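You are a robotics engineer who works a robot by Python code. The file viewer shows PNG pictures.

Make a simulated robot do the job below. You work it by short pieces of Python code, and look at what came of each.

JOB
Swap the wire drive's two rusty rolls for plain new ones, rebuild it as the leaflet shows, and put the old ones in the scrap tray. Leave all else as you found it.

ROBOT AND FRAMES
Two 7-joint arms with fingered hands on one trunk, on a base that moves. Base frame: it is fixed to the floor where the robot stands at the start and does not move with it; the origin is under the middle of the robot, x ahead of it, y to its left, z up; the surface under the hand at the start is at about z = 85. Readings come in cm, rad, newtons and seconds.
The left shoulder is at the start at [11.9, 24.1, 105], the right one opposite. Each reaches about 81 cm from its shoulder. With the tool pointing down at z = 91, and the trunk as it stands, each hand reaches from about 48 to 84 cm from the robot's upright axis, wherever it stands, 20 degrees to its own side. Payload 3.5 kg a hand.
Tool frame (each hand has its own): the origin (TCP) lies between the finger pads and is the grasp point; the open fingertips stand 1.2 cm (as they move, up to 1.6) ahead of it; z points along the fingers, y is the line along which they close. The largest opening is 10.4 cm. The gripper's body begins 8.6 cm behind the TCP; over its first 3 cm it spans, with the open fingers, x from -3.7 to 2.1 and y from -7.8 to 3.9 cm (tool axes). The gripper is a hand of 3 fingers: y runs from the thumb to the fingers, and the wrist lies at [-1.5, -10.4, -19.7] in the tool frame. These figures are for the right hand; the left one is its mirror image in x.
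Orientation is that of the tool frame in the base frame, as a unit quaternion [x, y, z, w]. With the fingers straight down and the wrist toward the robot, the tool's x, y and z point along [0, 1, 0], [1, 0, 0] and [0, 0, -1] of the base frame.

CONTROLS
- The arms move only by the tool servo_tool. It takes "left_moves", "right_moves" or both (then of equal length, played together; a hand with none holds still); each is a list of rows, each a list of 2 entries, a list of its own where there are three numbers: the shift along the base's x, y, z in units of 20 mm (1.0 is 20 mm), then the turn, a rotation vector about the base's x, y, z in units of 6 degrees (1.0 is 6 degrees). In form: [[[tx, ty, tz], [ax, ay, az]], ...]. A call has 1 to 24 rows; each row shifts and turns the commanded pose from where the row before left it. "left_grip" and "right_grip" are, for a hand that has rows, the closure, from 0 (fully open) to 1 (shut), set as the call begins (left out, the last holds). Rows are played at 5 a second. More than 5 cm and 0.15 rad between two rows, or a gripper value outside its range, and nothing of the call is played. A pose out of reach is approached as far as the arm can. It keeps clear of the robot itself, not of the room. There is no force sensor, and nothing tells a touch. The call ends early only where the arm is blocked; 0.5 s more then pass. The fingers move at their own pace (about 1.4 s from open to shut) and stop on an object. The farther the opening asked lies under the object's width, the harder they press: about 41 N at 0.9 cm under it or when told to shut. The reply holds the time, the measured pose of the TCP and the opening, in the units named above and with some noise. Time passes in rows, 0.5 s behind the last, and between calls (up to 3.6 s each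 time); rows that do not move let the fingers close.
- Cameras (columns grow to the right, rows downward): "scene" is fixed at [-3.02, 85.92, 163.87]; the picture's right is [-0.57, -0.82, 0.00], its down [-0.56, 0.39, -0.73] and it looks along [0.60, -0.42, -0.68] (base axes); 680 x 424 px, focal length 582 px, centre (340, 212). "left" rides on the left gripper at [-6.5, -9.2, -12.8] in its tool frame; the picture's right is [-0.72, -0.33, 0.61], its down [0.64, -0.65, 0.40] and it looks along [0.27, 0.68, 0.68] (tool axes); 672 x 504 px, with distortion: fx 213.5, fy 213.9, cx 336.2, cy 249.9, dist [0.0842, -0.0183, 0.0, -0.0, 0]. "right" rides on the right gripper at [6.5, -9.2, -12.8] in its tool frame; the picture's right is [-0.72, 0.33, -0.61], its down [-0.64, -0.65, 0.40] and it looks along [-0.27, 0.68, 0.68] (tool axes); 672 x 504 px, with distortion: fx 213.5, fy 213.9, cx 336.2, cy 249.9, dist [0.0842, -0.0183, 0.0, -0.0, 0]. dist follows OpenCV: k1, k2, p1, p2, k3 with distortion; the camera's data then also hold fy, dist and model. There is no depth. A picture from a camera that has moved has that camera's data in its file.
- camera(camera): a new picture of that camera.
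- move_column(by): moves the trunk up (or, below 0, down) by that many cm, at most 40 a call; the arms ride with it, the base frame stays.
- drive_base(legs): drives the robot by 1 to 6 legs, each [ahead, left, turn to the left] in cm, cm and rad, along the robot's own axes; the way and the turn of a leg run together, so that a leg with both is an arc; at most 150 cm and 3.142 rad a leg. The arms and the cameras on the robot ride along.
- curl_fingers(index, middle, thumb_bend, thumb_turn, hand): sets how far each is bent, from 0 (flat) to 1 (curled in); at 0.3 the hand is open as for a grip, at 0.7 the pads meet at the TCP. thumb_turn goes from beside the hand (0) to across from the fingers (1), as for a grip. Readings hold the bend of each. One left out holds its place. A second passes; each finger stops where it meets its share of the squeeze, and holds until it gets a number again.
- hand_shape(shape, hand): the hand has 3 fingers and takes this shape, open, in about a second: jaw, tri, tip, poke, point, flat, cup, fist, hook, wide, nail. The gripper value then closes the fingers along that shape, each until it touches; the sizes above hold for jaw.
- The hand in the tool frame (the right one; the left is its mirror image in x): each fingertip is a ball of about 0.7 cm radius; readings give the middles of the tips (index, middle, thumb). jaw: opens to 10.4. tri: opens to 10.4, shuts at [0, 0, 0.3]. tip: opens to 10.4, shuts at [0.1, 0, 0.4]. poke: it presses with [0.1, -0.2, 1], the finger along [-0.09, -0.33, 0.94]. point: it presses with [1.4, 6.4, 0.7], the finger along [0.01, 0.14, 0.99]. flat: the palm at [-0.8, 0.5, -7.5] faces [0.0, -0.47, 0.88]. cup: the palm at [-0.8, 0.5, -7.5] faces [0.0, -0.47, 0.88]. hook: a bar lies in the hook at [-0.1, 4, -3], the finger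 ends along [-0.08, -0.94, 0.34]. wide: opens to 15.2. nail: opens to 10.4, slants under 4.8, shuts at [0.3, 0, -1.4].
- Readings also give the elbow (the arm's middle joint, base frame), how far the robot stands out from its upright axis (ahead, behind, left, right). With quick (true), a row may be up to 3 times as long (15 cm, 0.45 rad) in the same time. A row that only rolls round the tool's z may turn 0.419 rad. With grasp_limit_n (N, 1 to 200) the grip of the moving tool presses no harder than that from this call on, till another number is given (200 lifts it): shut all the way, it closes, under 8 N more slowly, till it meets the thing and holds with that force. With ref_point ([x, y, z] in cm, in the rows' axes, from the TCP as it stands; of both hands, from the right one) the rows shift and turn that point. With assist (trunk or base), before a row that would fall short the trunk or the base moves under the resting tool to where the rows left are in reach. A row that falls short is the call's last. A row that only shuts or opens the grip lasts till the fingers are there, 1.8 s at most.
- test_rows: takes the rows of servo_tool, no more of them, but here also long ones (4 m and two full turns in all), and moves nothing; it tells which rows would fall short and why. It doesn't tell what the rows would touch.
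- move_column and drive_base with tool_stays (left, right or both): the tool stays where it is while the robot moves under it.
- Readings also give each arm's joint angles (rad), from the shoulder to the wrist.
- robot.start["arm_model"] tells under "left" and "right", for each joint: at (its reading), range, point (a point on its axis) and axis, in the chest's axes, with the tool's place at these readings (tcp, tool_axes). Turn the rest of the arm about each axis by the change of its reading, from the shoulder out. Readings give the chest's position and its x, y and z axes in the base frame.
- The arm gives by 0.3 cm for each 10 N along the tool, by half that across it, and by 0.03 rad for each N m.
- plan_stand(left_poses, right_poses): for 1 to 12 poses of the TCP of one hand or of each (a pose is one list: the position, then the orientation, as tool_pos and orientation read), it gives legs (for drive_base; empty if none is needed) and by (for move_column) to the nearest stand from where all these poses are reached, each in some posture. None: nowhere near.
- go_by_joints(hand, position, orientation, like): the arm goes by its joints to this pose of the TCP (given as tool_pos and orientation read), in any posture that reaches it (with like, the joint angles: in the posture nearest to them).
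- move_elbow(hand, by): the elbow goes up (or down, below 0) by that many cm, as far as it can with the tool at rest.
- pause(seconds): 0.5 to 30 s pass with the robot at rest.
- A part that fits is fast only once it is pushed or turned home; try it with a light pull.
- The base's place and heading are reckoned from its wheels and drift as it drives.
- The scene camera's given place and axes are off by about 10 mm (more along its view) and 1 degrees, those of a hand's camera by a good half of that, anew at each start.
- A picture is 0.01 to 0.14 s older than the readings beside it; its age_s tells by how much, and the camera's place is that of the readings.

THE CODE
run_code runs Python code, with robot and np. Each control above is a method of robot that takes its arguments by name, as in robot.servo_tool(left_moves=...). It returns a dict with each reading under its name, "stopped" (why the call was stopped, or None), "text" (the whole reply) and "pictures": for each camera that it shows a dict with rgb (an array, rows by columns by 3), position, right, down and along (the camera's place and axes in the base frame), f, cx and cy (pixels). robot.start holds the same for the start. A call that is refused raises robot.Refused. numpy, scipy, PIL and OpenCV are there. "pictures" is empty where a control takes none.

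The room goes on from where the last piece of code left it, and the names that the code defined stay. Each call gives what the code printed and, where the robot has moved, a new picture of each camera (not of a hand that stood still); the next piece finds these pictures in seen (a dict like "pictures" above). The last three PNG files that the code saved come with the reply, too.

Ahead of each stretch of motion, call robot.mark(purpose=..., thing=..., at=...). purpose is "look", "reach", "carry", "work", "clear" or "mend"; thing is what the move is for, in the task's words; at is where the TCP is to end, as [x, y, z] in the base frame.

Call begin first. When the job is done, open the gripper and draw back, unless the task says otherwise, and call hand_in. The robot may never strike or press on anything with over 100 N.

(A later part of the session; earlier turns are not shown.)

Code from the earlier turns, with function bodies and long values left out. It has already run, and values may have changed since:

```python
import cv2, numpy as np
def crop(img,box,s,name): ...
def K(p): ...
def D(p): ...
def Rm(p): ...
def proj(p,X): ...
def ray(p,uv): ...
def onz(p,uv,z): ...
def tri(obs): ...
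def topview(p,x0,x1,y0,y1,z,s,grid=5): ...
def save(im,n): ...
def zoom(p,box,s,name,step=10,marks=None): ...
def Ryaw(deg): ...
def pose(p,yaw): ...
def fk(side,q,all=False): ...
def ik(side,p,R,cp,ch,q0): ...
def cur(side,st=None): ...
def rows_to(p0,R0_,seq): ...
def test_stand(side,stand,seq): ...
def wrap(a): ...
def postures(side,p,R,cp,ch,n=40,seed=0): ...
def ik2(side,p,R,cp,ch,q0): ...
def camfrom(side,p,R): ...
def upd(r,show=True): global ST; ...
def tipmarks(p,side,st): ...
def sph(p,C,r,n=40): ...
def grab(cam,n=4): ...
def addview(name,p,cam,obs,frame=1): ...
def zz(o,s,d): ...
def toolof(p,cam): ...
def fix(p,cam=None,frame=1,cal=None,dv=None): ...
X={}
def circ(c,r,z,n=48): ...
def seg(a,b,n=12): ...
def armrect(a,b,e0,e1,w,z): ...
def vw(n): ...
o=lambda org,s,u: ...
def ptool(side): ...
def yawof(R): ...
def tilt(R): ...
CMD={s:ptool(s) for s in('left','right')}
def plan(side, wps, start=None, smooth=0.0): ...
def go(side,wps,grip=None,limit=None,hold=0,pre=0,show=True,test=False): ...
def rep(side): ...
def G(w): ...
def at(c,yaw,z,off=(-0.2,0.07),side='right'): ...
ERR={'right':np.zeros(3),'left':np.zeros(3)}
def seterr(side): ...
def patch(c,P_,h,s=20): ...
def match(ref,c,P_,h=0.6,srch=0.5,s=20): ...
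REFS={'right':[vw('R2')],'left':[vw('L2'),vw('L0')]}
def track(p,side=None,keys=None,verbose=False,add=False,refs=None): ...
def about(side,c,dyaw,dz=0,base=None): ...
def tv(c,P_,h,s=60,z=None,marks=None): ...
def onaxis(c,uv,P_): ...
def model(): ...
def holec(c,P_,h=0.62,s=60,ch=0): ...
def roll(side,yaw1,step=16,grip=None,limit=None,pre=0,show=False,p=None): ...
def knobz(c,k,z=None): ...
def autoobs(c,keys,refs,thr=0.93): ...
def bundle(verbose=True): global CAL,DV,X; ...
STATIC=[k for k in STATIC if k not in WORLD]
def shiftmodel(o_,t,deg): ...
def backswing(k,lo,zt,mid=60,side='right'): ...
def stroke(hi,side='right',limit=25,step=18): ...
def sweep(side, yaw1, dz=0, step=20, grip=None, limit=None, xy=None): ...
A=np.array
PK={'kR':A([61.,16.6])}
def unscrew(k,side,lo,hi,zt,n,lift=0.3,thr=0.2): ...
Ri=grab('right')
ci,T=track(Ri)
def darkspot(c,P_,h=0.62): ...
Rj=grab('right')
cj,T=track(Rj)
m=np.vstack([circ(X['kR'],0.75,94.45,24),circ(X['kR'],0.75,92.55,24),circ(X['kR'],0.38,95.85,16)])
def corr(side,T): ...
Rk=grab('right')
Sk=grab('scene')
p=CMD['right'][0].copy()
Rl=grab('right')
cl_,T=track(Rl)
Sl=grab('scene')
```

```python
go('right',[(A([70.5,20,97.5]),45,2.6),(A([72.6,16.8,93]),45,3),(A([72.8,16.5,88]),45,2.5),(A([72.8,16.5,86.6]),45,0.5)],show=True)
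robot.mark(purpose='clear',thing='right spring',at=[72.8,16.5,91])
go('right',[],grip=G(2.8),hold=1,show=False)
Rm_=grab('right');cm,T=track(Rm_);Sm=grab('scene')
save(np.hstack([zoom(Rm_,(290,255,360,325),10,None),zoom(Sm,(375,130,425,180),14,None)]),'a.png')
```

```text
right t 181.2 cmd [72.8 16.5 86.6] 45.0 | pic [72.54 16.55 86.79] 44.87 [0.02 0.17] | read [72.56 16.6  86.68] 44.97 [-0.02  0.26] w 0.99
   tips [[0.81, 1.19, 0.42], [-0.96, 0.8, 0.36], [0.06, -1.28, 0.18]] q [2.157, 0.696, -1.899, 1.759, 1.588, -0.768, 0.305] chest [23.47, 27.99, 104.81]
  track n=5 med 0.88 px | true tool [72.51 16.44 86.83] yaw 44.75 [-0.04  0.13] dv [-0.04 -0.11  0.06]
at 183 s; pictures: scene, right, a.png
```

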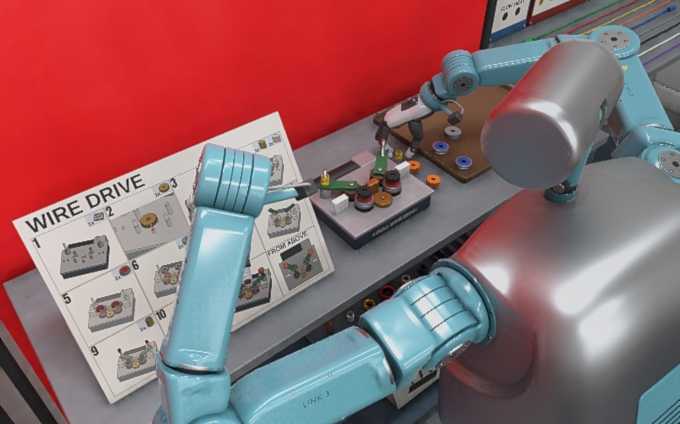

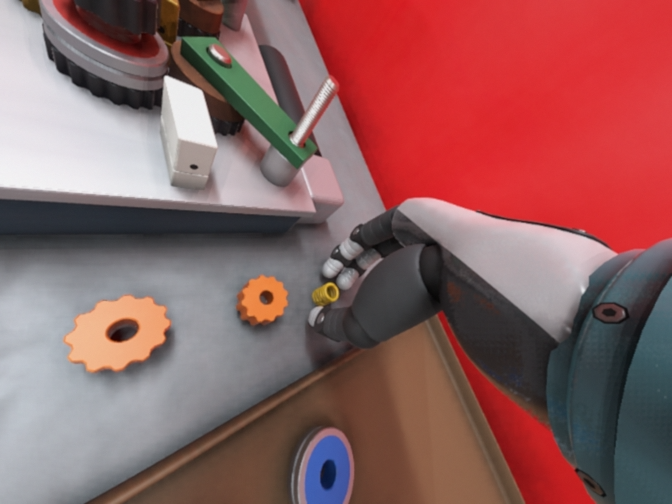

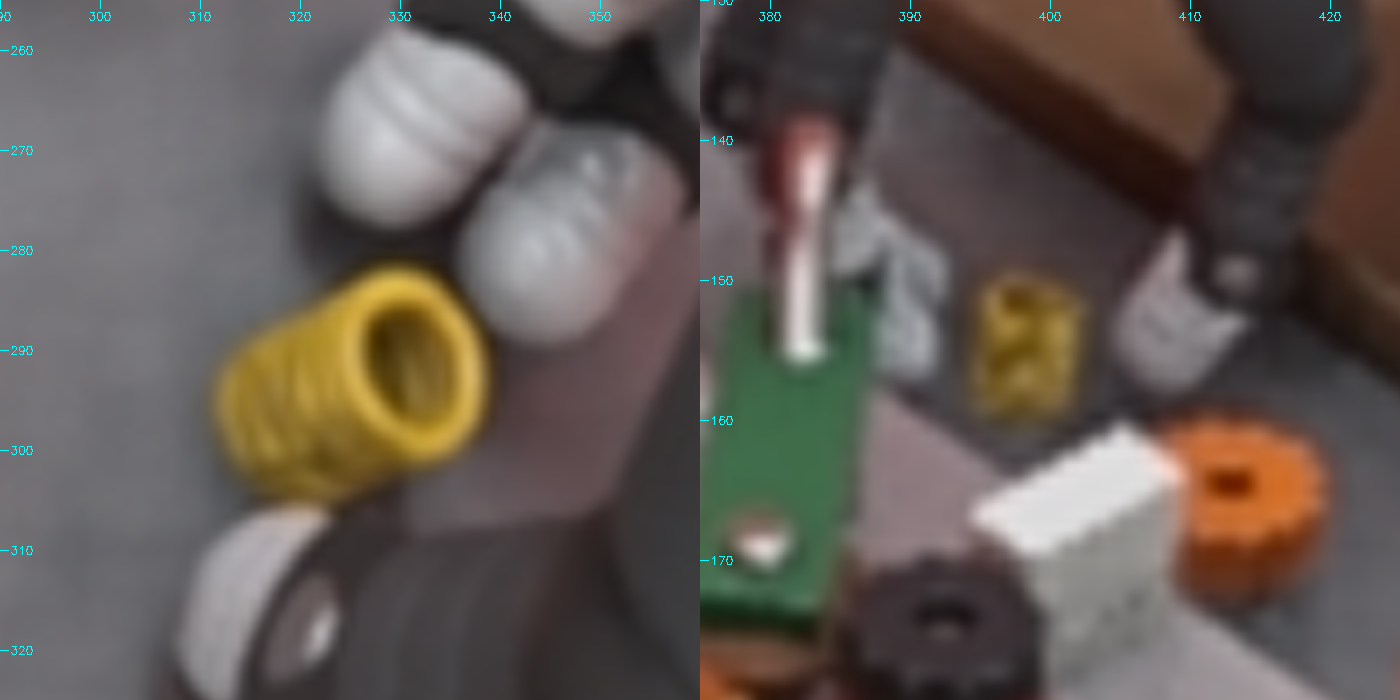

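```python
PK['sR']=onz(cm,(331.2,291.7),86.98);print(PK['sR']);PKCMD={'sR':CMD['right'][0].copy(),'kR':A([61,16.6,86.75]),'kL':A([67.2,16.8,86.8])}
robot.mark(purpose='reach',thing='left spring',at=[float(X['kL'][0]),float(X['kL'][1]),94.2])
tgt=at(X['kL'],45,97.5,(0,0.1))-[-0.08,0.0,0.15]
go('right',[(A([72.8,16.5,90]),45,1.7),(A([72,18,97]),45,3.5),(A([70.5,24,100]),45,3.5),(A([68,36,99.5]),45,4),(tgt,45,2)],show=True)
Rn=grab('right');cn,T=track(Rn);print('post in tool',T[1].T@(X['kL']-T[0]))
m=np.vstack([circ(X['kL'],0.75,94.45,24),circ(X['kL'],0.75,92.55,24),circ(X['kL'],0.3,96.0,16)])
zoom(Rn,(270,250,370,350),10,'a.png',marks=proj(cn,m));
```

```text
[72.49 16.58 86.98]
right t 185.7 cmd [67.45 39.56 97.35] 45.0 | pic [67.43 39.66 97.58] 45.02 [0.01 0.31] | read [67.39 39.62 97.57] 44.97 [-0.06  0.15] w 2.9
   tips [[0.9, 2.13, 0.46], [-0.93, 2.13, 0.38], [0.03, -2.24, 0.32]] q [2.342, 0.058, -1.772, 1.468, 1.684, -0.93, 0.689] chest [23.15, 28.05, 105.44]
  track n=5 med 0.58 px | true tool [67.48 39.54 97.52] yaw 44.91 [0.06 0.34] dv [ 0.05 -0.12 -0.07]
post in tool [0.09 0.03 1.02]
at 186 s; pictures: scene, right, a.png
```

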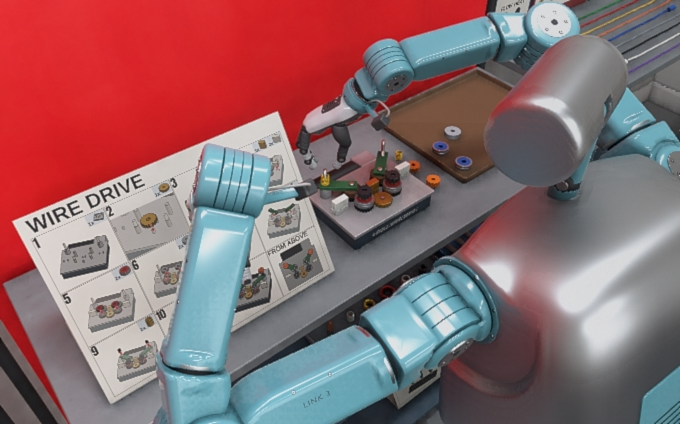

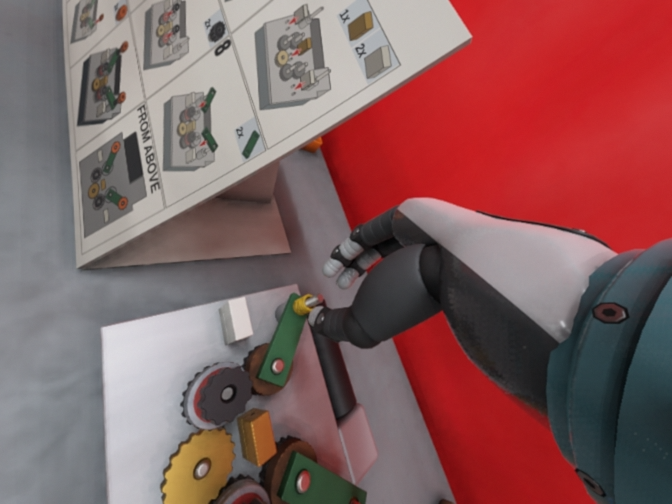

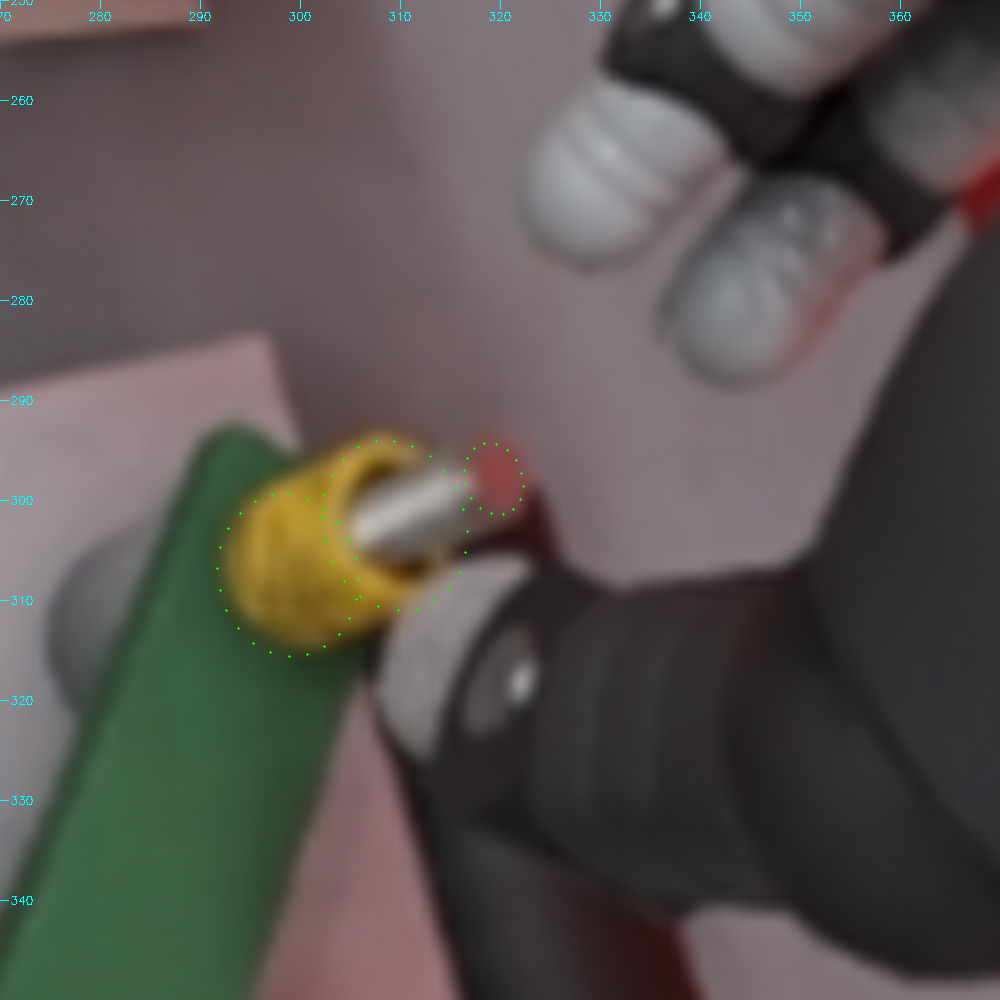

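```python
REFS['right'].append(cn);corr('right',T)
go('right',[(at(X['kL'],45,94.22,(0,0.05))-ERR['right'],45,1.2)],show=False)
go('right',[],grip=1.0,limit=5,hold=1)
Rk2=grab('right');ck2,T=track(Rk2);print('post in tool',T[1].T@(X['kL']-T[0]));hs=T[0][2]-92.52
robot.mark(purpose='carry',thing='left spring',at=[77.8,16.6,86.6])
p=CMD['right'][0].copy()
go('right',[(p+[0,0,4.3],45,0.9),(A([69,36,99.2]),45,2),(A([75,21,98]),45,3.5),(A([77.6,17,93]),45,3),(A([77.8,16.6,88]),45,2.5)],show=True)
Rl2=grab('right');Sl=grab('scene')
save(np.hstack([zoom(Rk2,(290,255,360,325),10,None),zoom(Rl2,(290,255,360,325),10,None)]),'a.png');print(hs)
```

```text
right t 188.2 cmd [67.37 39.62 94.05] 45.0 | pic [67.28 39.51 94.1 ] 44.99 [-0.   0.3] | read [67.37 39.56 94.35] 44.97 [-0.02  0.26] w 0.76
   tips [[0.92, 0.89, 0.49], [-0.88, 1.1, 0.25], [-0.02, -1.47, 0.28]] q [2.32, 0.056, -1.84, 1.518, 1.623, -0.855, 0.757] chest [23.15, 28.04, 105.45]
  track n=8 med 0.31 px | true tool [67.38 39.49 94.27] yaw 44.96 [0.04 0.32] dv [ 0.1  -0.02  0.17]
post in tool [ 0.06  0.16 -2.22]
right t 192.4 cmd [77.8 16.6 88. ] 45.0 | pic [77.84 16.5  87.96] 44.94 [-0.01  0.3 ] | read [77.92 16.62 87.86] 44.97 [-0.02  0.26] w 0.84
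   tips [[0.89, 0.78, 0.34], [-0.9, 1.01, 0.33], [-0.02, -1.3, 0.34]] q [2.093, 0.583, -1.848, 1.468, 1.745, -0.801, 0.068] chest [23.28, 28.0, 105.43]
1.7514536680087076
at 192 s; pictures: scene, right, a.png
```

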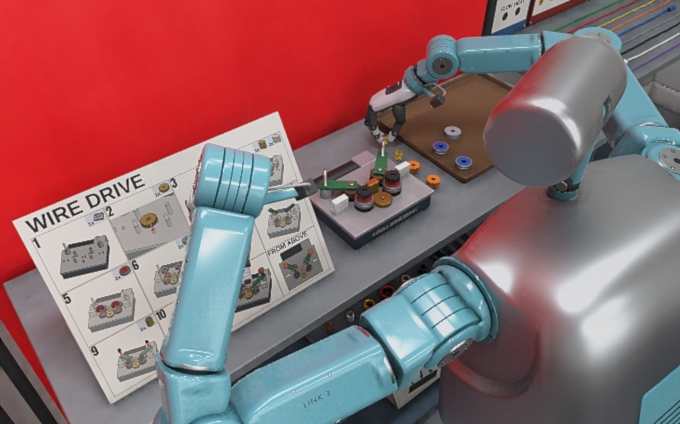

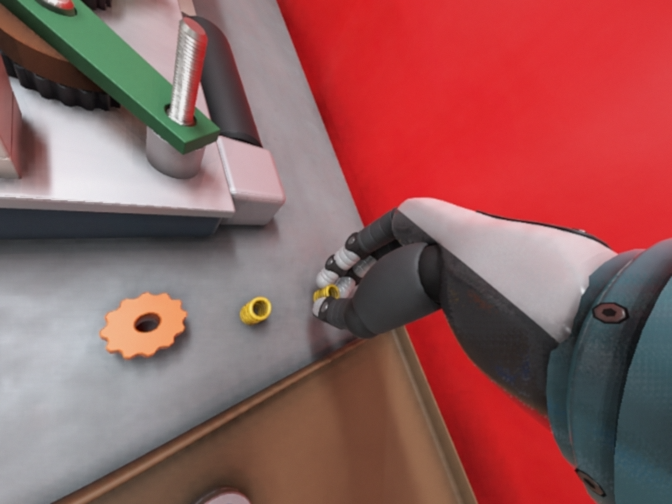

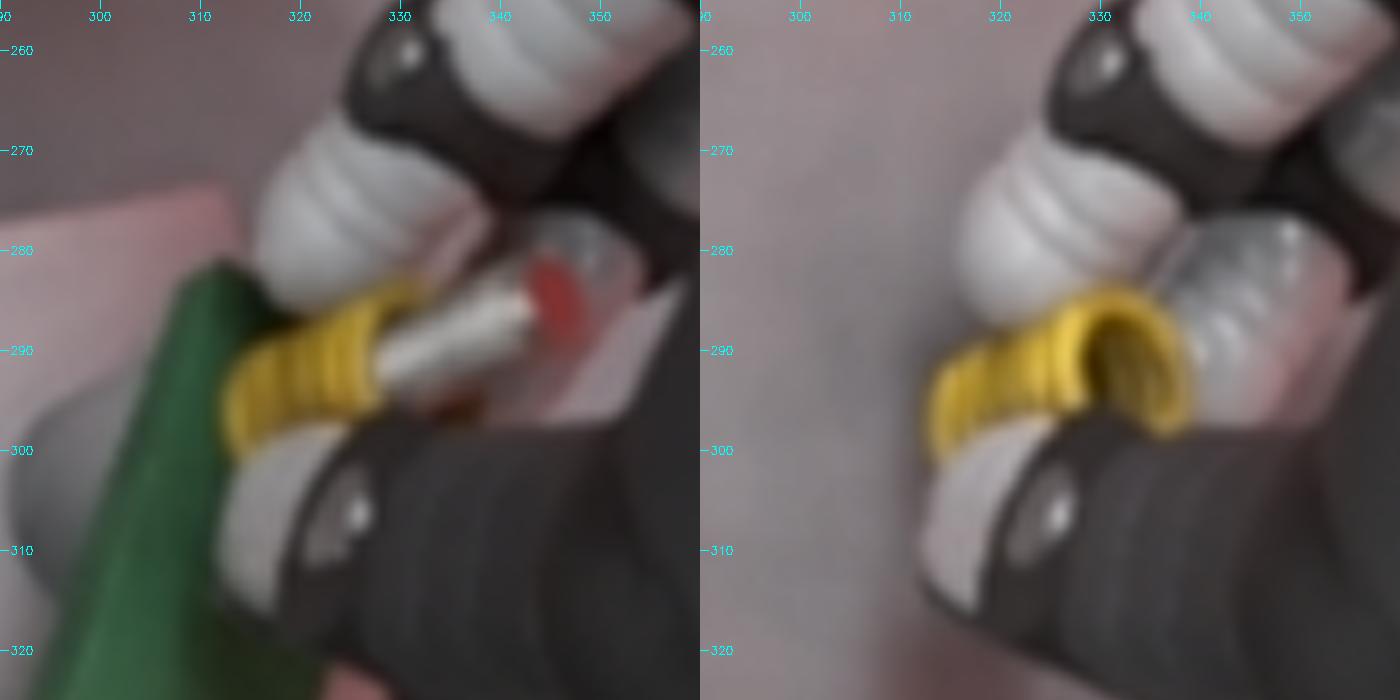

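```python
go('right',[(A([77.8,16.6,86.8]),45,0.5)],show=True);PKCMD['sL']=CMD['right'][0].copy()
robot.mark(purpose='clear',thing='left spring',at=[77.8,16.6,91])
go('right',[],grip=G(3.1),hold=1,show=False)
Rm2=grab('right');cm2=fix(Rm2)
def armgeo(s):
    a,b=X['p'+s],X['k'+s];d=(b-a)[:2];return (a+b)[:2]/2,np.degrees(np.arctan2(d[1],d[0])),np.linalg.norm(d)
print(armgeo('R'),armgeo('L'))
mR,aR,_=armgeo('R');yR=aR+90
robot.mark(purpose='reach',thing='right green arm',at=[float(mR[0]),float(mR[1]),92.5])
go('right',[(A([77.8,16.6,90]),45,1.7),(A([76,18,96.5]),45,3.5),(A([70,24,99]),45,3.5),(A([mR[0],mR[1],97.8]),yR,2),(A([mR[0],mR[1],95]),yR,1.5)],show=True)
Ro=grab('right');co,T=track(Ro);print('arm mid in tool',T[1].T@(np.r_[mR,92.2]-T[0]))
M_=np.vstack([np.vstack([circ(X['k'+s],0.3,96.0,16),circ(X['p'+s],1.8,91.6),circ(X['p'+s],0.42,92.7,16),armrect(X['p'+s],X['k'+s],1.05,1.05,2.1,92.5)[0]]) for s in 'LR'])
save(np.hstack([zoom(Ro,(250,240,370,360),7,None,marks=proj(co,M_)),zoom(Rm2,(290,255,350,339),10,None)]),'a.png')
```

```text
right t 193.5 cmd [77.8 16.6 86.8] 45.0 | pic [77.75 16.56 86.97] 45.04 [0.02 0.2 ] | read [77.77 16.68 86.91] 44.97 [-0.02  0.26] w 0.84
   tips [[0.89, 0.78, 0.34], [-0.9, 1.01, 0.33], [-0.02, -1.3, 0.34]] q [2.077, 0.585, -1.855, 1.478, 1.724, -0.784, 0.08] chest [23.26, 27.98, 105.43]
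(array([66.63, 26.71]), np.float64(-45.47228311751917), np.float64(5.0084608728663715)) (array([65.92, 37.64]), np.float64(52.65802905929728), np.float64(4.99755347553003))
right t 197.9 cmd [66.63 26.71 95.  ] 44.5 | pic [66.67 26.74 95.05] 44.40 [0.25 0.14] | read [66.66 26.71 95.02] 44.35 [0.15 0.06] w 3.13
   tips [[0.92, 2.32, 0.35], [-0.88, 2.32, 0.4], [-0.01, -2.29, 0.32]] q [2.32, 0.476, -1.826, 1.859, 1.569, -0.888, 0.684] chest [23.05, 27.92, 105.84]
  track n=18 med 0.50 px | true tool [66.62 26.64 94.97] yaw 44.39 [0.2  0.11] dv [-0.04 -0.1  -0.08]
arm mid in tool [0.05 0.04 2.77]
at 198 s; pictures: scene, right, a.png
```

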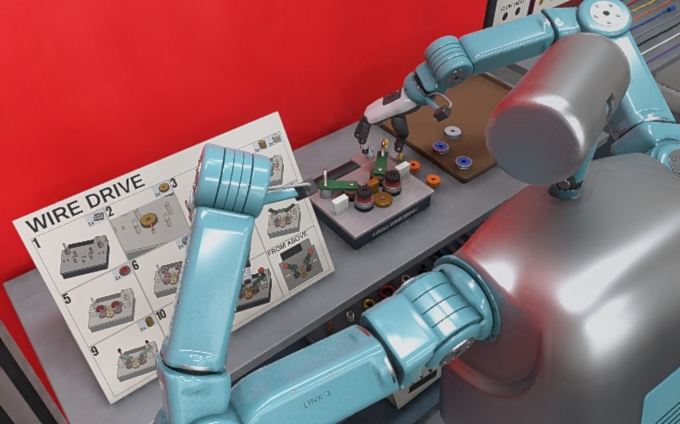

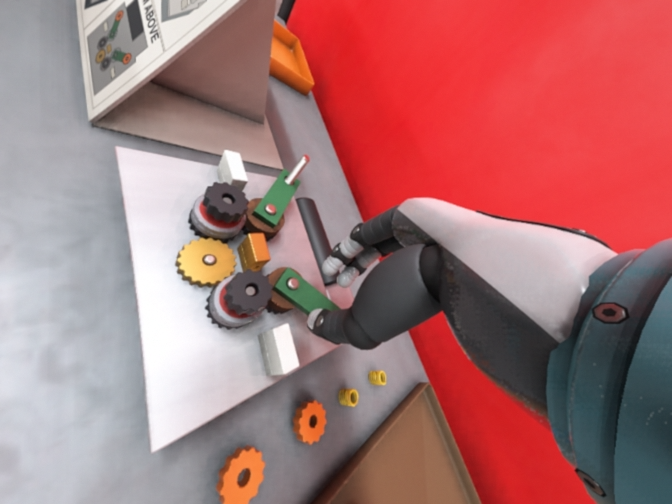

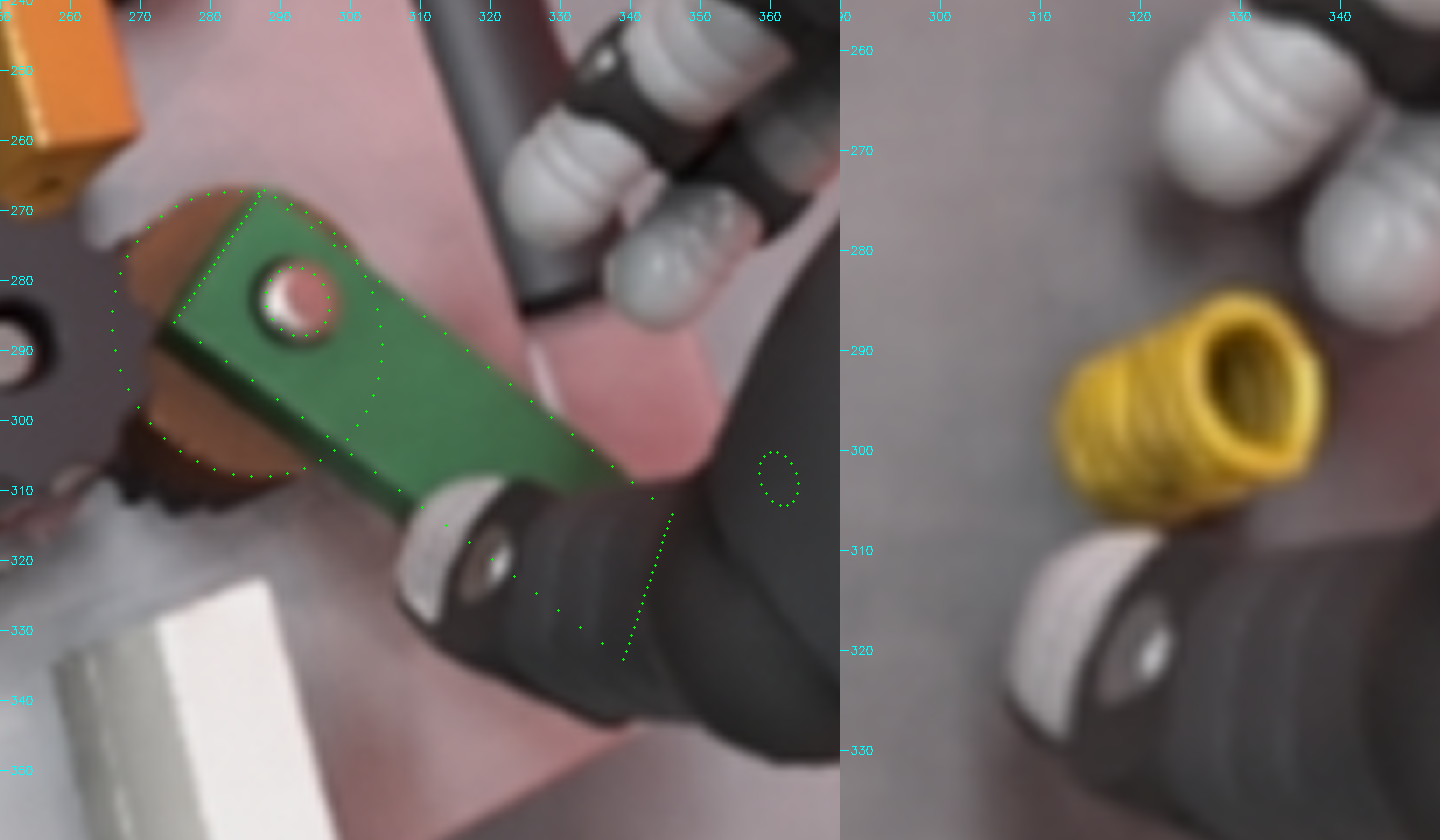

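```python
PK['sL']=onz(cm2,(290+(1250-840)/10,255+385/10),86.98);print(PK['sL'])
corr('right',T)
go('right',[(A([mR[0],mR[1],92.53])-ERR['right'],yR,0.9)],show=False)
Rp0=grab('right');cp0,T=track(Rp0);print('arm mid in tool',T[1].T@(np.r_[mR,92.2]-T[0]))
if abs(T[0][2]-92.53)<0.13:
    go('right',[],grip=1.0,limit=8,hold=1)
Rp=grab('right');cp,T=track(Rp);print('arm mid in tool',T[1].T@(np.r_[mR,92.2]-T[0]));Sp=grab('scene')
save(np.hstack([zoom(Rp,(270,230,380,340),7,None,marks=proj(cp,M_)),zoom(Sp,(355,130,410,185),14,None)]),'a.png')
c_=fix(Rl2);zoom(Rl2,(100,0,240,180),7,'b.png',marks=proj(c_,np.vstack([armrect(X['pR'],X['kR'],1.05,1.05,2.1,z)[0] for z in(92.5,91.9)]+[circ(X['kR'],0.4,96),circ(X['kR'],0.5,92.5),circ(X['kR'],1.0,89.46)])));
```

```text
[77.78 16.61 86.98]
  track n=17 med 0.33 px | true tool [66.65 26.78 92.63] yaw 44.66 [-0.22  0.3 ] dv [ 0.18 -0.05 -0.04]
arm mid in tool [-0.04 -0.07  0.43]
right t 200.0 cmd [66.63 26.77 92.56] 44.5 | pic [66.48 26.82 92.71] 44.50 [0.12 0.11] | read [66.66 26.84 92.75] 44.35 [0.09 0.21] w 1.9
   tips [[0.82, 1.74, 0.42], [-0.82, 1.55, 0.45], [0.06, -1.73, 0.27]] q [2.307, 0.466, -1.873, 1.881, 1.515, -0.841, 0.73] chest [23.1, 28.01, 105.7]
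  track n=17 med 0.40 px | true tool [66.62 26.77 92.7 ] yaw 44.54 [-0.19  0.18] dv [ 0.14 -0.05 -0.01]
arm mid in tool [-0.05 -0.04  0.5 ]
at 200 s; pictures: scene, right, a.png, b.png
```

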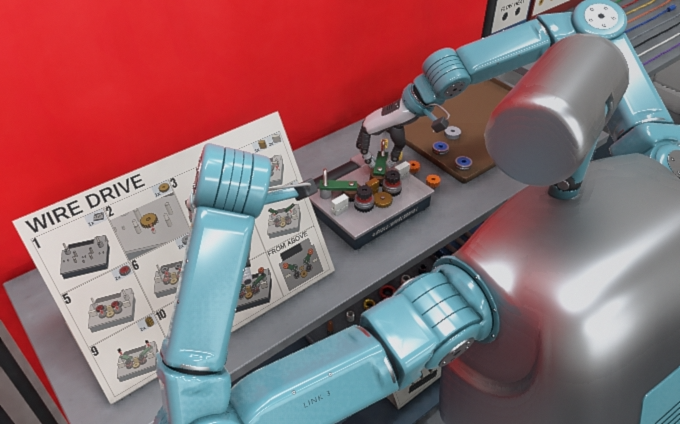

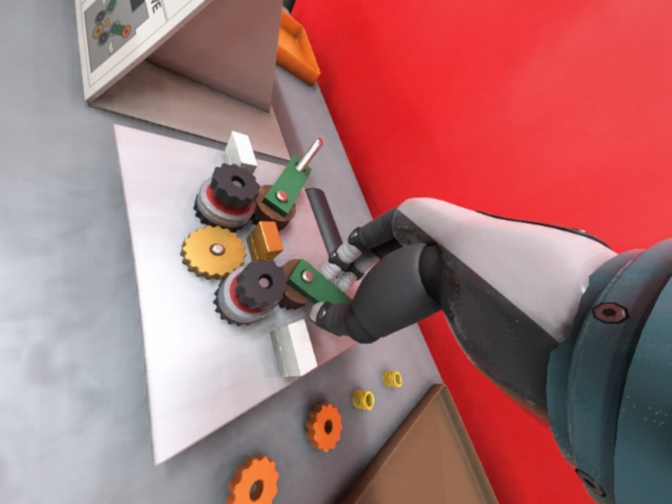

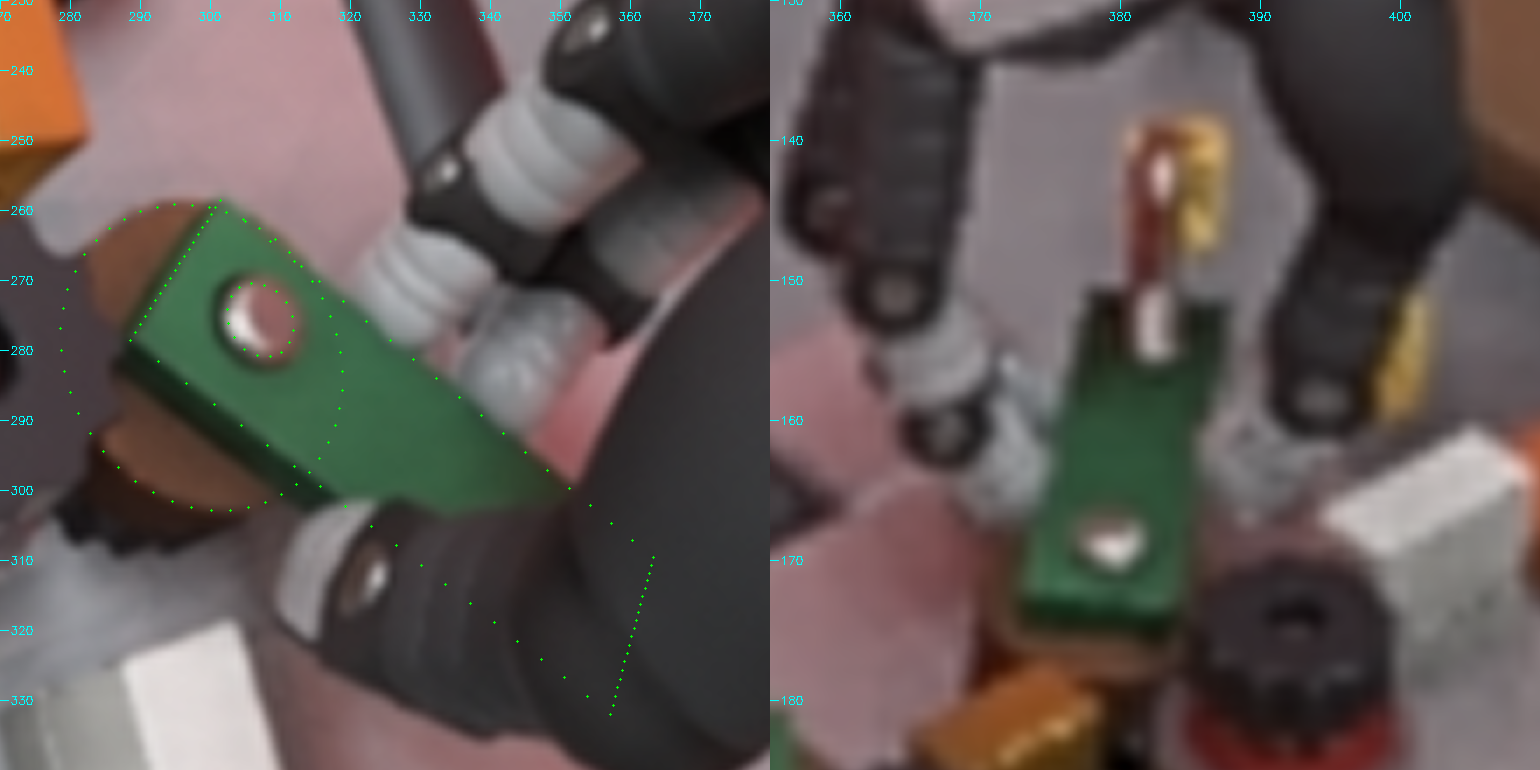

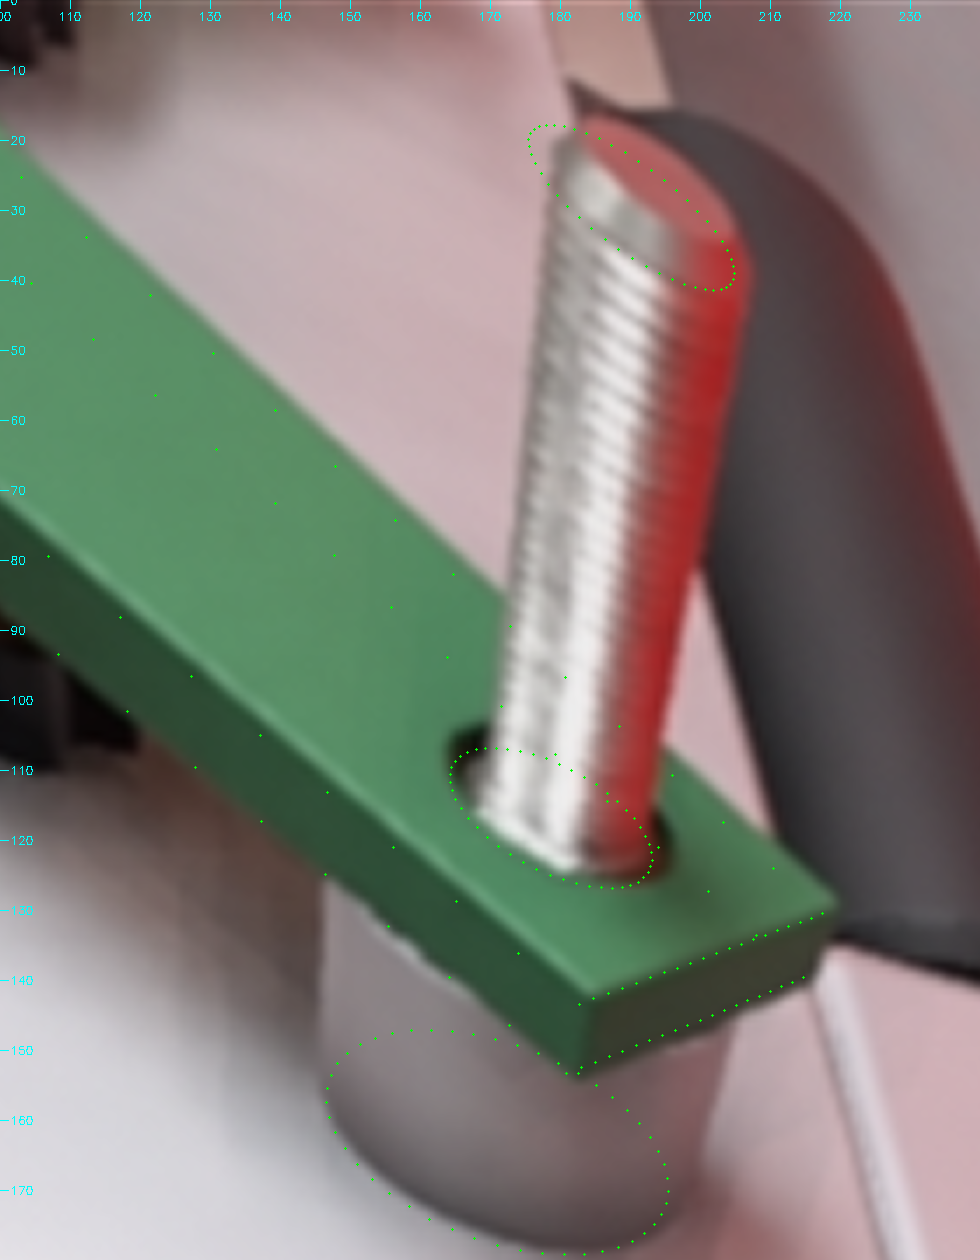

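```python
robot.mark(purpose='carry',thing='right green arm',at=[64.15,16.9,88])
p=CMD['right'][0].copy()
go('right',[(p+[0,0,1.0],yR,0.5),(p+[0,0,5.2],yR,0.85)],grip=1.0,limit=11)
Rq=grab('right');cq,T=track(Rq);Sq=grab('scene')
save(np.hstack([zoom(Rp,(270,230,380,340),7,None),zoom(Rq,(270,230,380,340),7,None)]),'a.png');zoom(Sq,(350,105,430,190),10,'b.png');
```

```text
right t 201.9 cmd [66.63 26.77 97.76] 44.5 | pic [66.61 26.79 97.8 ] 44.51 [0.1  0.15] | read [66.6  26.89 97.91] 44.35 [0.24 0.27] w 1.81
   tips [[0.84, 1.25, 0.26], [-0.76, 1.38, 0.34], [0.02, -1.43, 0.22]] q [2.386, 0.469, -1.801, 1.824, 1.667, -0.927, 0.634] chest [23.21, 27.98, 105.55]
  track n=17 med 0.30 px | true tool [66.58 26.77 97.87] yaw 44.48 [-0.02  0.32] dv [-0.03 -0.02  0.07]
at 202 s; pictures: scene, right, a.png, b.png
```

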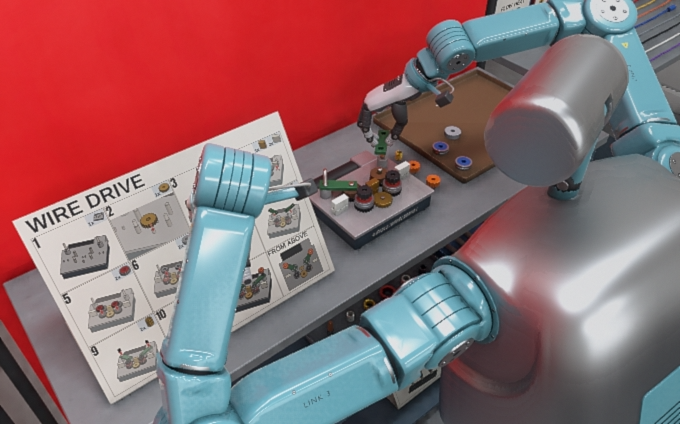

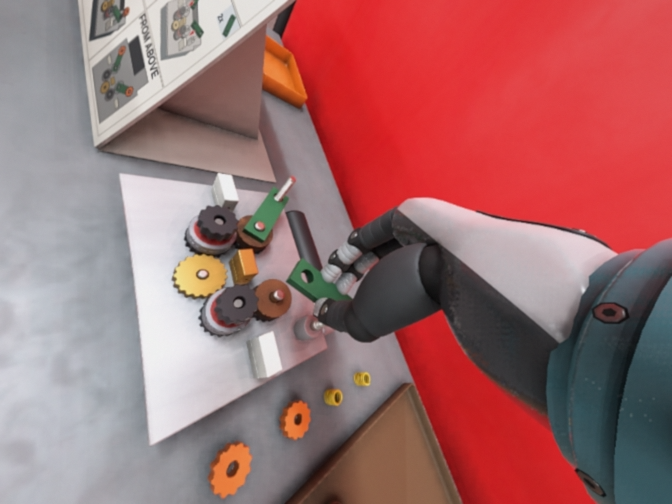

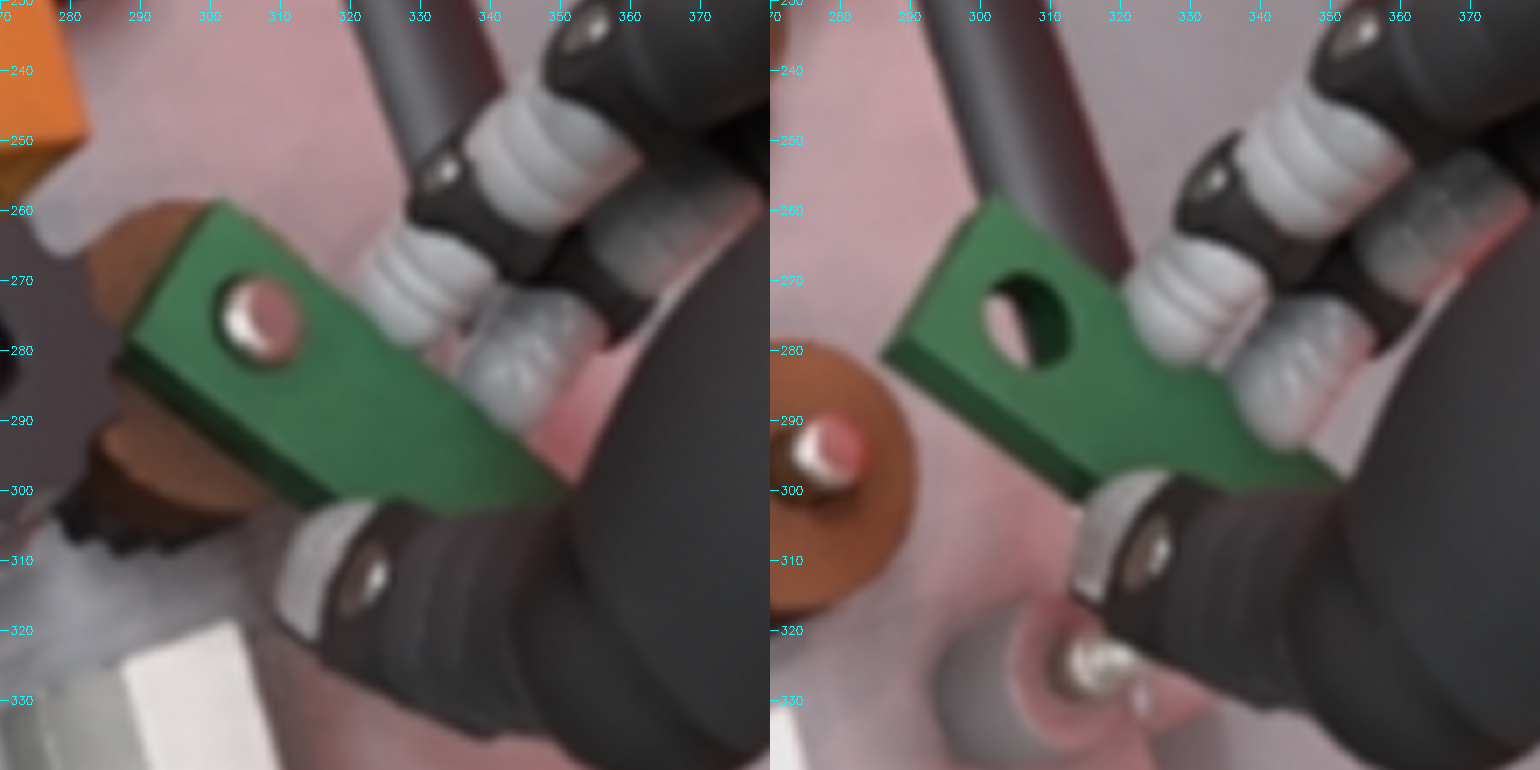

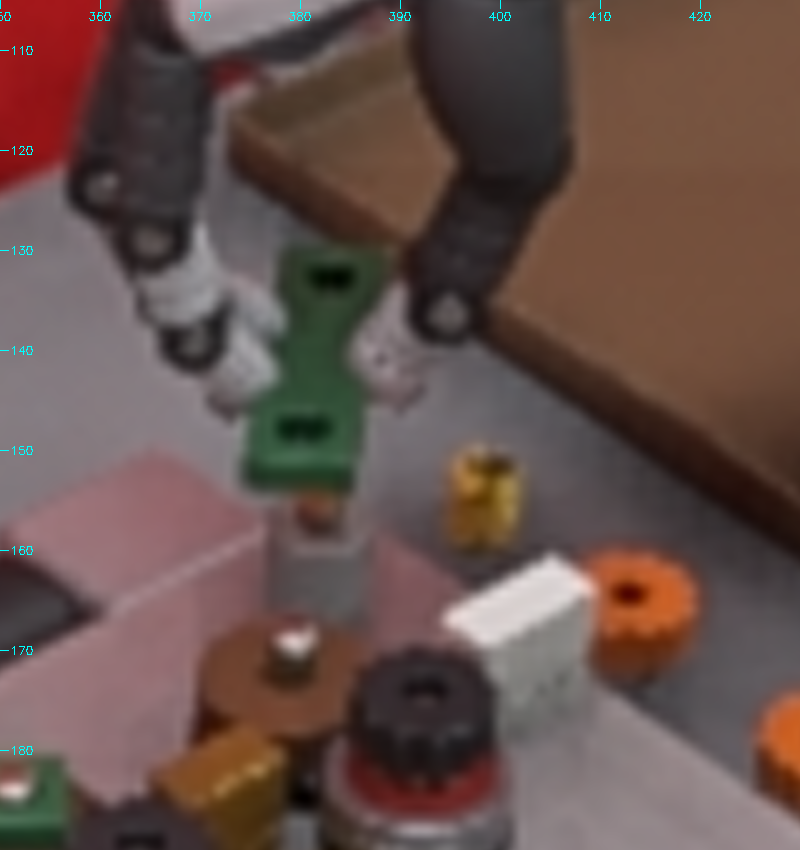

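```python
a,b=darkspot(cq,PK['kR']),darkspot(cq,PK['kL']);print(a,b,PK)
a=(a+A([61.15,16.8,87.13]))/2;b=(b+A([67.15,17.0,87.13]))/2
mB=(a+b)/2;yB=90+np.degrees(np.arctan2(*(b-a)[1::-1]));print(mB,yB)
go('right',[(A([65.5,21,97.5]),60,2.5),(A([mB[0],mB[1]+0.5,94]),84,2),(A([mB[0],mB[1],89.3]),yB,2)])
Rr=grab('right');cr_,T=track(Rr);Sr=grab('scene')
save(np.hstack([zoom(Rr,(270,230,380,340),7,None),zoom(Sr,(390,135,450,190),14,None)]),'a.png')
```

```text
[61.2  16.86 87.13] [67.18 17.17 87.13] {'kR': array([61.17, 16.93, 87.13]), 'kL': array([67.15, 17.07, 87.13]), 'sR': array([72.49, 16.58, 86.98]), 'sL': array([77.78, 16.61, 86.98])}
[64.17 16.96 87.13] 92.41621335213058
right t 204.4 cmd [64.17 16.96 89.3 ] 92.4 | pic [64.16 16.95 89.24] 92.12 [-0.1   0.14] | read [64.16 17.17 89.33] 92.06 [-0.23  0.22] w 1.81
   tips [[0.84, 1.25, 0.26], [-0.91, 1.44, 0.28], [-0.09, -1.42, 0.22]] q [1.972, 0.763, -1.613, 1.756, 2.079, -1.082, -0.721] chest [23.04, 28.0, 105.71]
  track n=6 med 0.51 px | true tool [64.13 16.93 89.31] yaw 92.05 [-0.13  0.14] dv [-0.03 -0.02  0.07]
at 204 s; pictures: scene, right, a.png
```

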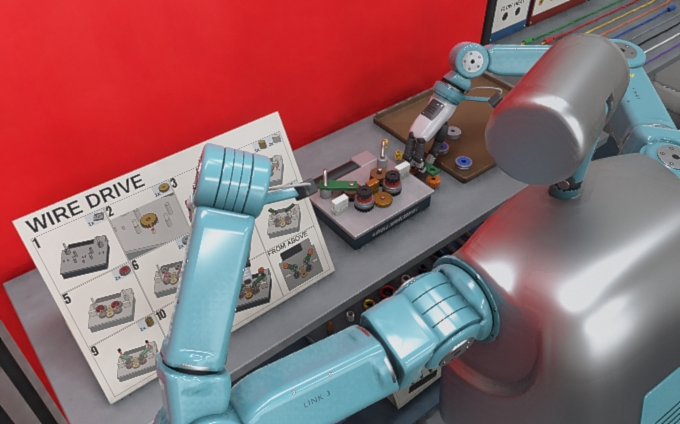

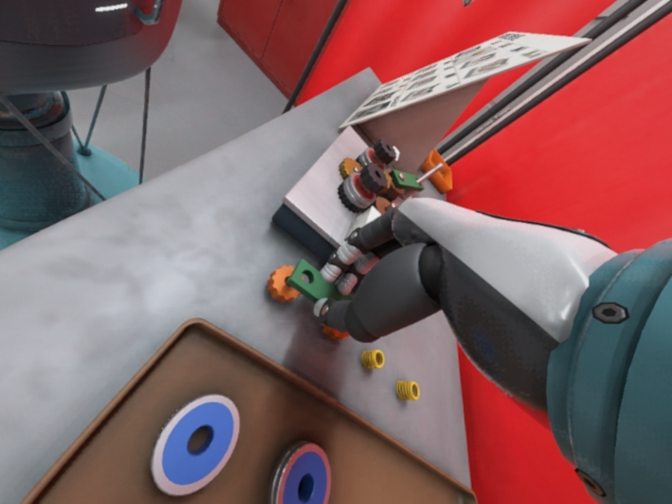

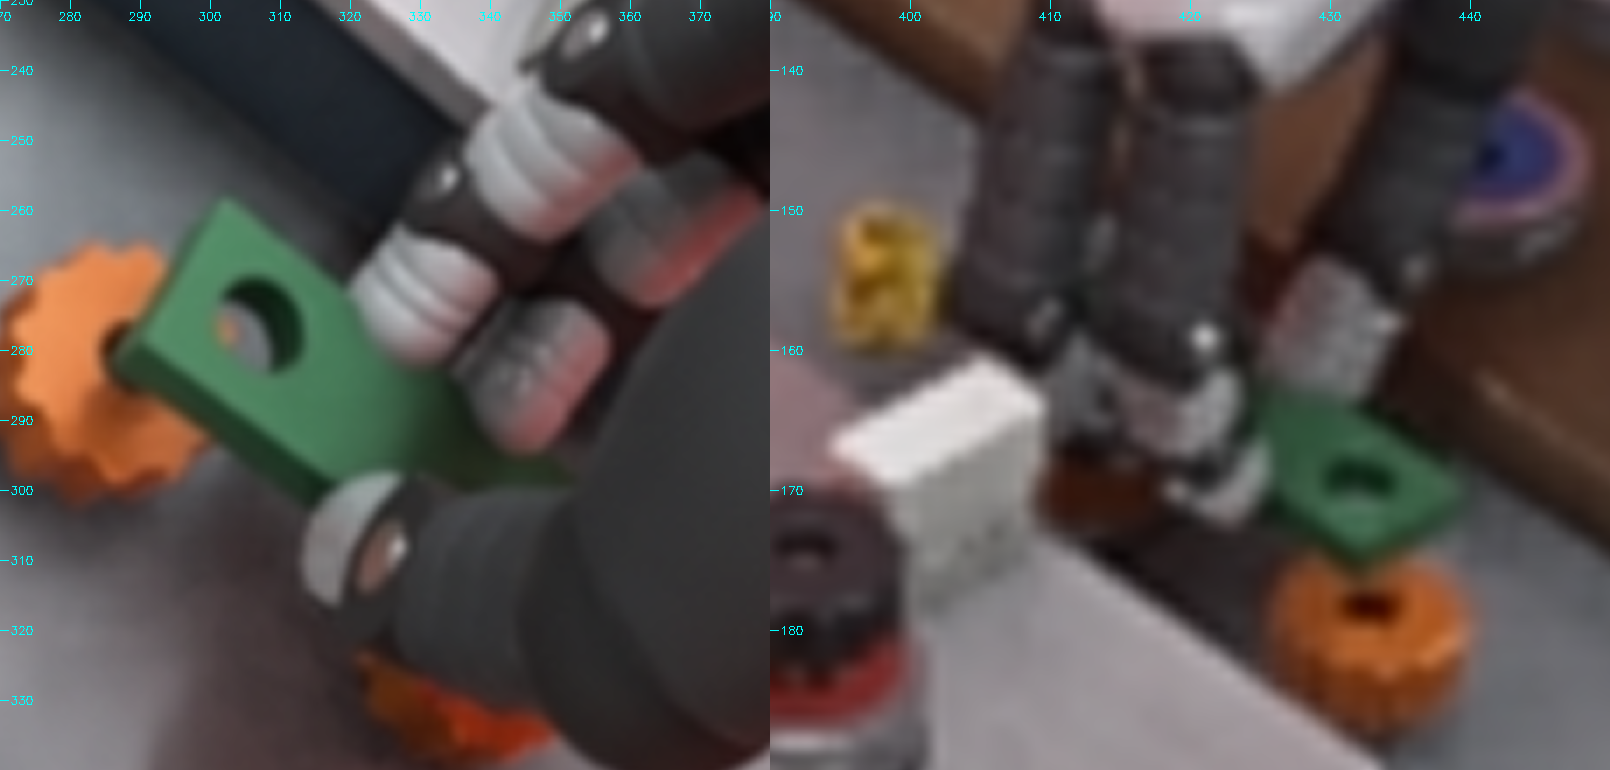

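```python
go('right',[(A([mB[0],mB[1],87.9]),yB,0.5)]);PKCMD['aR']=CMD['right'][0].copy()
Rs0=grab('right')
robot.mark(purpose='clear',thing='right green arm',at=[float(mB[0]),float(mB[1]),92])
go('right',[],grip=G(3.4),hold=1,show=False)
Rs=grab('right');cs_,T=track(Rs);TB=T
DR=np.degrees(np.arctan2(*(X['pL']-X['pR'])[1::-1]));print('drive lateral axis',DR)
YR=DR-8;OFF=(0.35,0.05)
robot.mark(purpose='reach',thing='right rusty roll',at=[float(a) for a in at(X['pR'],YR,91.5,OFF)])
go('right',[(A([mB[0],mB[1],91]),yB,1.6)],show=False)
go('right',[(A([64.2,18,96.5]),90,3),(A([64.4,23,98.6]),88,3),(at(X['pR'],YR,98,OFF),YR,3),(at(X['pR'],YR,94.6,OFF),YR,1.7)],grip=G(4.3))
Rt=grab('right');ct,T=track(Rt,verbose=True);St=grab('scene');print('roll in tool',T[1].T@(np.r_[X['pR'][:2],91.6]-T[0]))
M_=np.vstack([np.vstack([circ(X['k'+s],0.3,96.05,16),circ(X['p'+s],1.8,91.6),circ(X['p'+s],0.4,92.7,16)]) for s in 'LR']+[X[k] for k in STATIC])
save(np.hstack([zoom(Rs0,(270,230,380,340),7,None),zoom(Rs,(270,230,380,340),7,None)]),'a.png')
save(np.hstack([zoom(Rt,(250,230,380,360),6,None,marks=proj(ct,M_)),zoom(St,(350,120,415,185),12,None)]),'b.png')
```

```text
right t 205.4 cmd [64.17 16.96 87.9 ] 92.4 | pic [64.14 16.99 88.01] 92.54 [-0.04  0.13] | read [64.05 16.94 87.9 ] 92.52 [-0.12  0.23] w 1.8
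   tips [[0.84, 1.25, 0.26], [-0.91, 1.44, 0.28], [-0.09, -1.42, 0.22]] q [1.965, 0.764, -1.646, 1.763, 2.077, -1.052, -0.745] chest [23.05, 28.0, 105.67]
  track n=5 med 1.16 px | true tool [64.12 16.85 87.92] yaw 92.45 [-0.02  0.26] dv [-0.05 -0.04  0.09]
drive lateral axis 93.67755597794203
right t 210.0 cmd [65.21 28.42 94.6 ] 85.7 | pic [65.37 28.31 94.66] 85.68 [0.04 0.3 ] | read [65.36 28.44 94.51] 85.76 [-0.1   0.35] w 4.07
   tips [[0.87, 2.81, 0.39], [-0.95, 2.9, 0.37], [-0.03, -2.92, 0.27]] q [2.128, 0.438, -1.639, 1.609, 2.063, -1.0, -0.405] chest [23.26, 27.96, 105.42]
  track n=18 med 0.22 px | true tool [65.39 28.34 94.57] yaw 85.76 [0.05 0.21] dv [ 0.02  0.03 -0.1 ]
{'FL': (0.99, [0.2, 0.2]), 'FR': (0.99, [0.0, -0.2]), 'BR': (0.91, [-0.9, -0.0]), 'g': (0.98, [-0.1, -0.1]), 'bL': (0.98, [-0.0, -0.2]), 'bR': (0.99, [-0.2, -0.2]), 'gLb': (0.99, [-0.1, 0.0]), 'gLf': (0.99, [-0.2, -0.2]), 'gRb': (0.99, [0.1, -0.0]), 'gRf': (0.99, [-0.1, 0.1]), 'wLib': (0.98, [-0.3, 0.0]), 'wLif': (0.98, [-0.2, 0.2]), 'wLob': (1.0, [0.1, -0.2]), 'wLof': (1.0, [-0.0, 0.0]), 'wRib': (0.99, [-0.0, -0.0]), 'wRif': (0.98, [0.8, 0.1]), 'wRob': (0.96, [0.1, 0.5]), 'wRof': (0.98, [0.4, 0.7])}
roll in tool [0.53 0.1  2.97]
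at 210 s; pictures: scene, right, a.png, b.png
```

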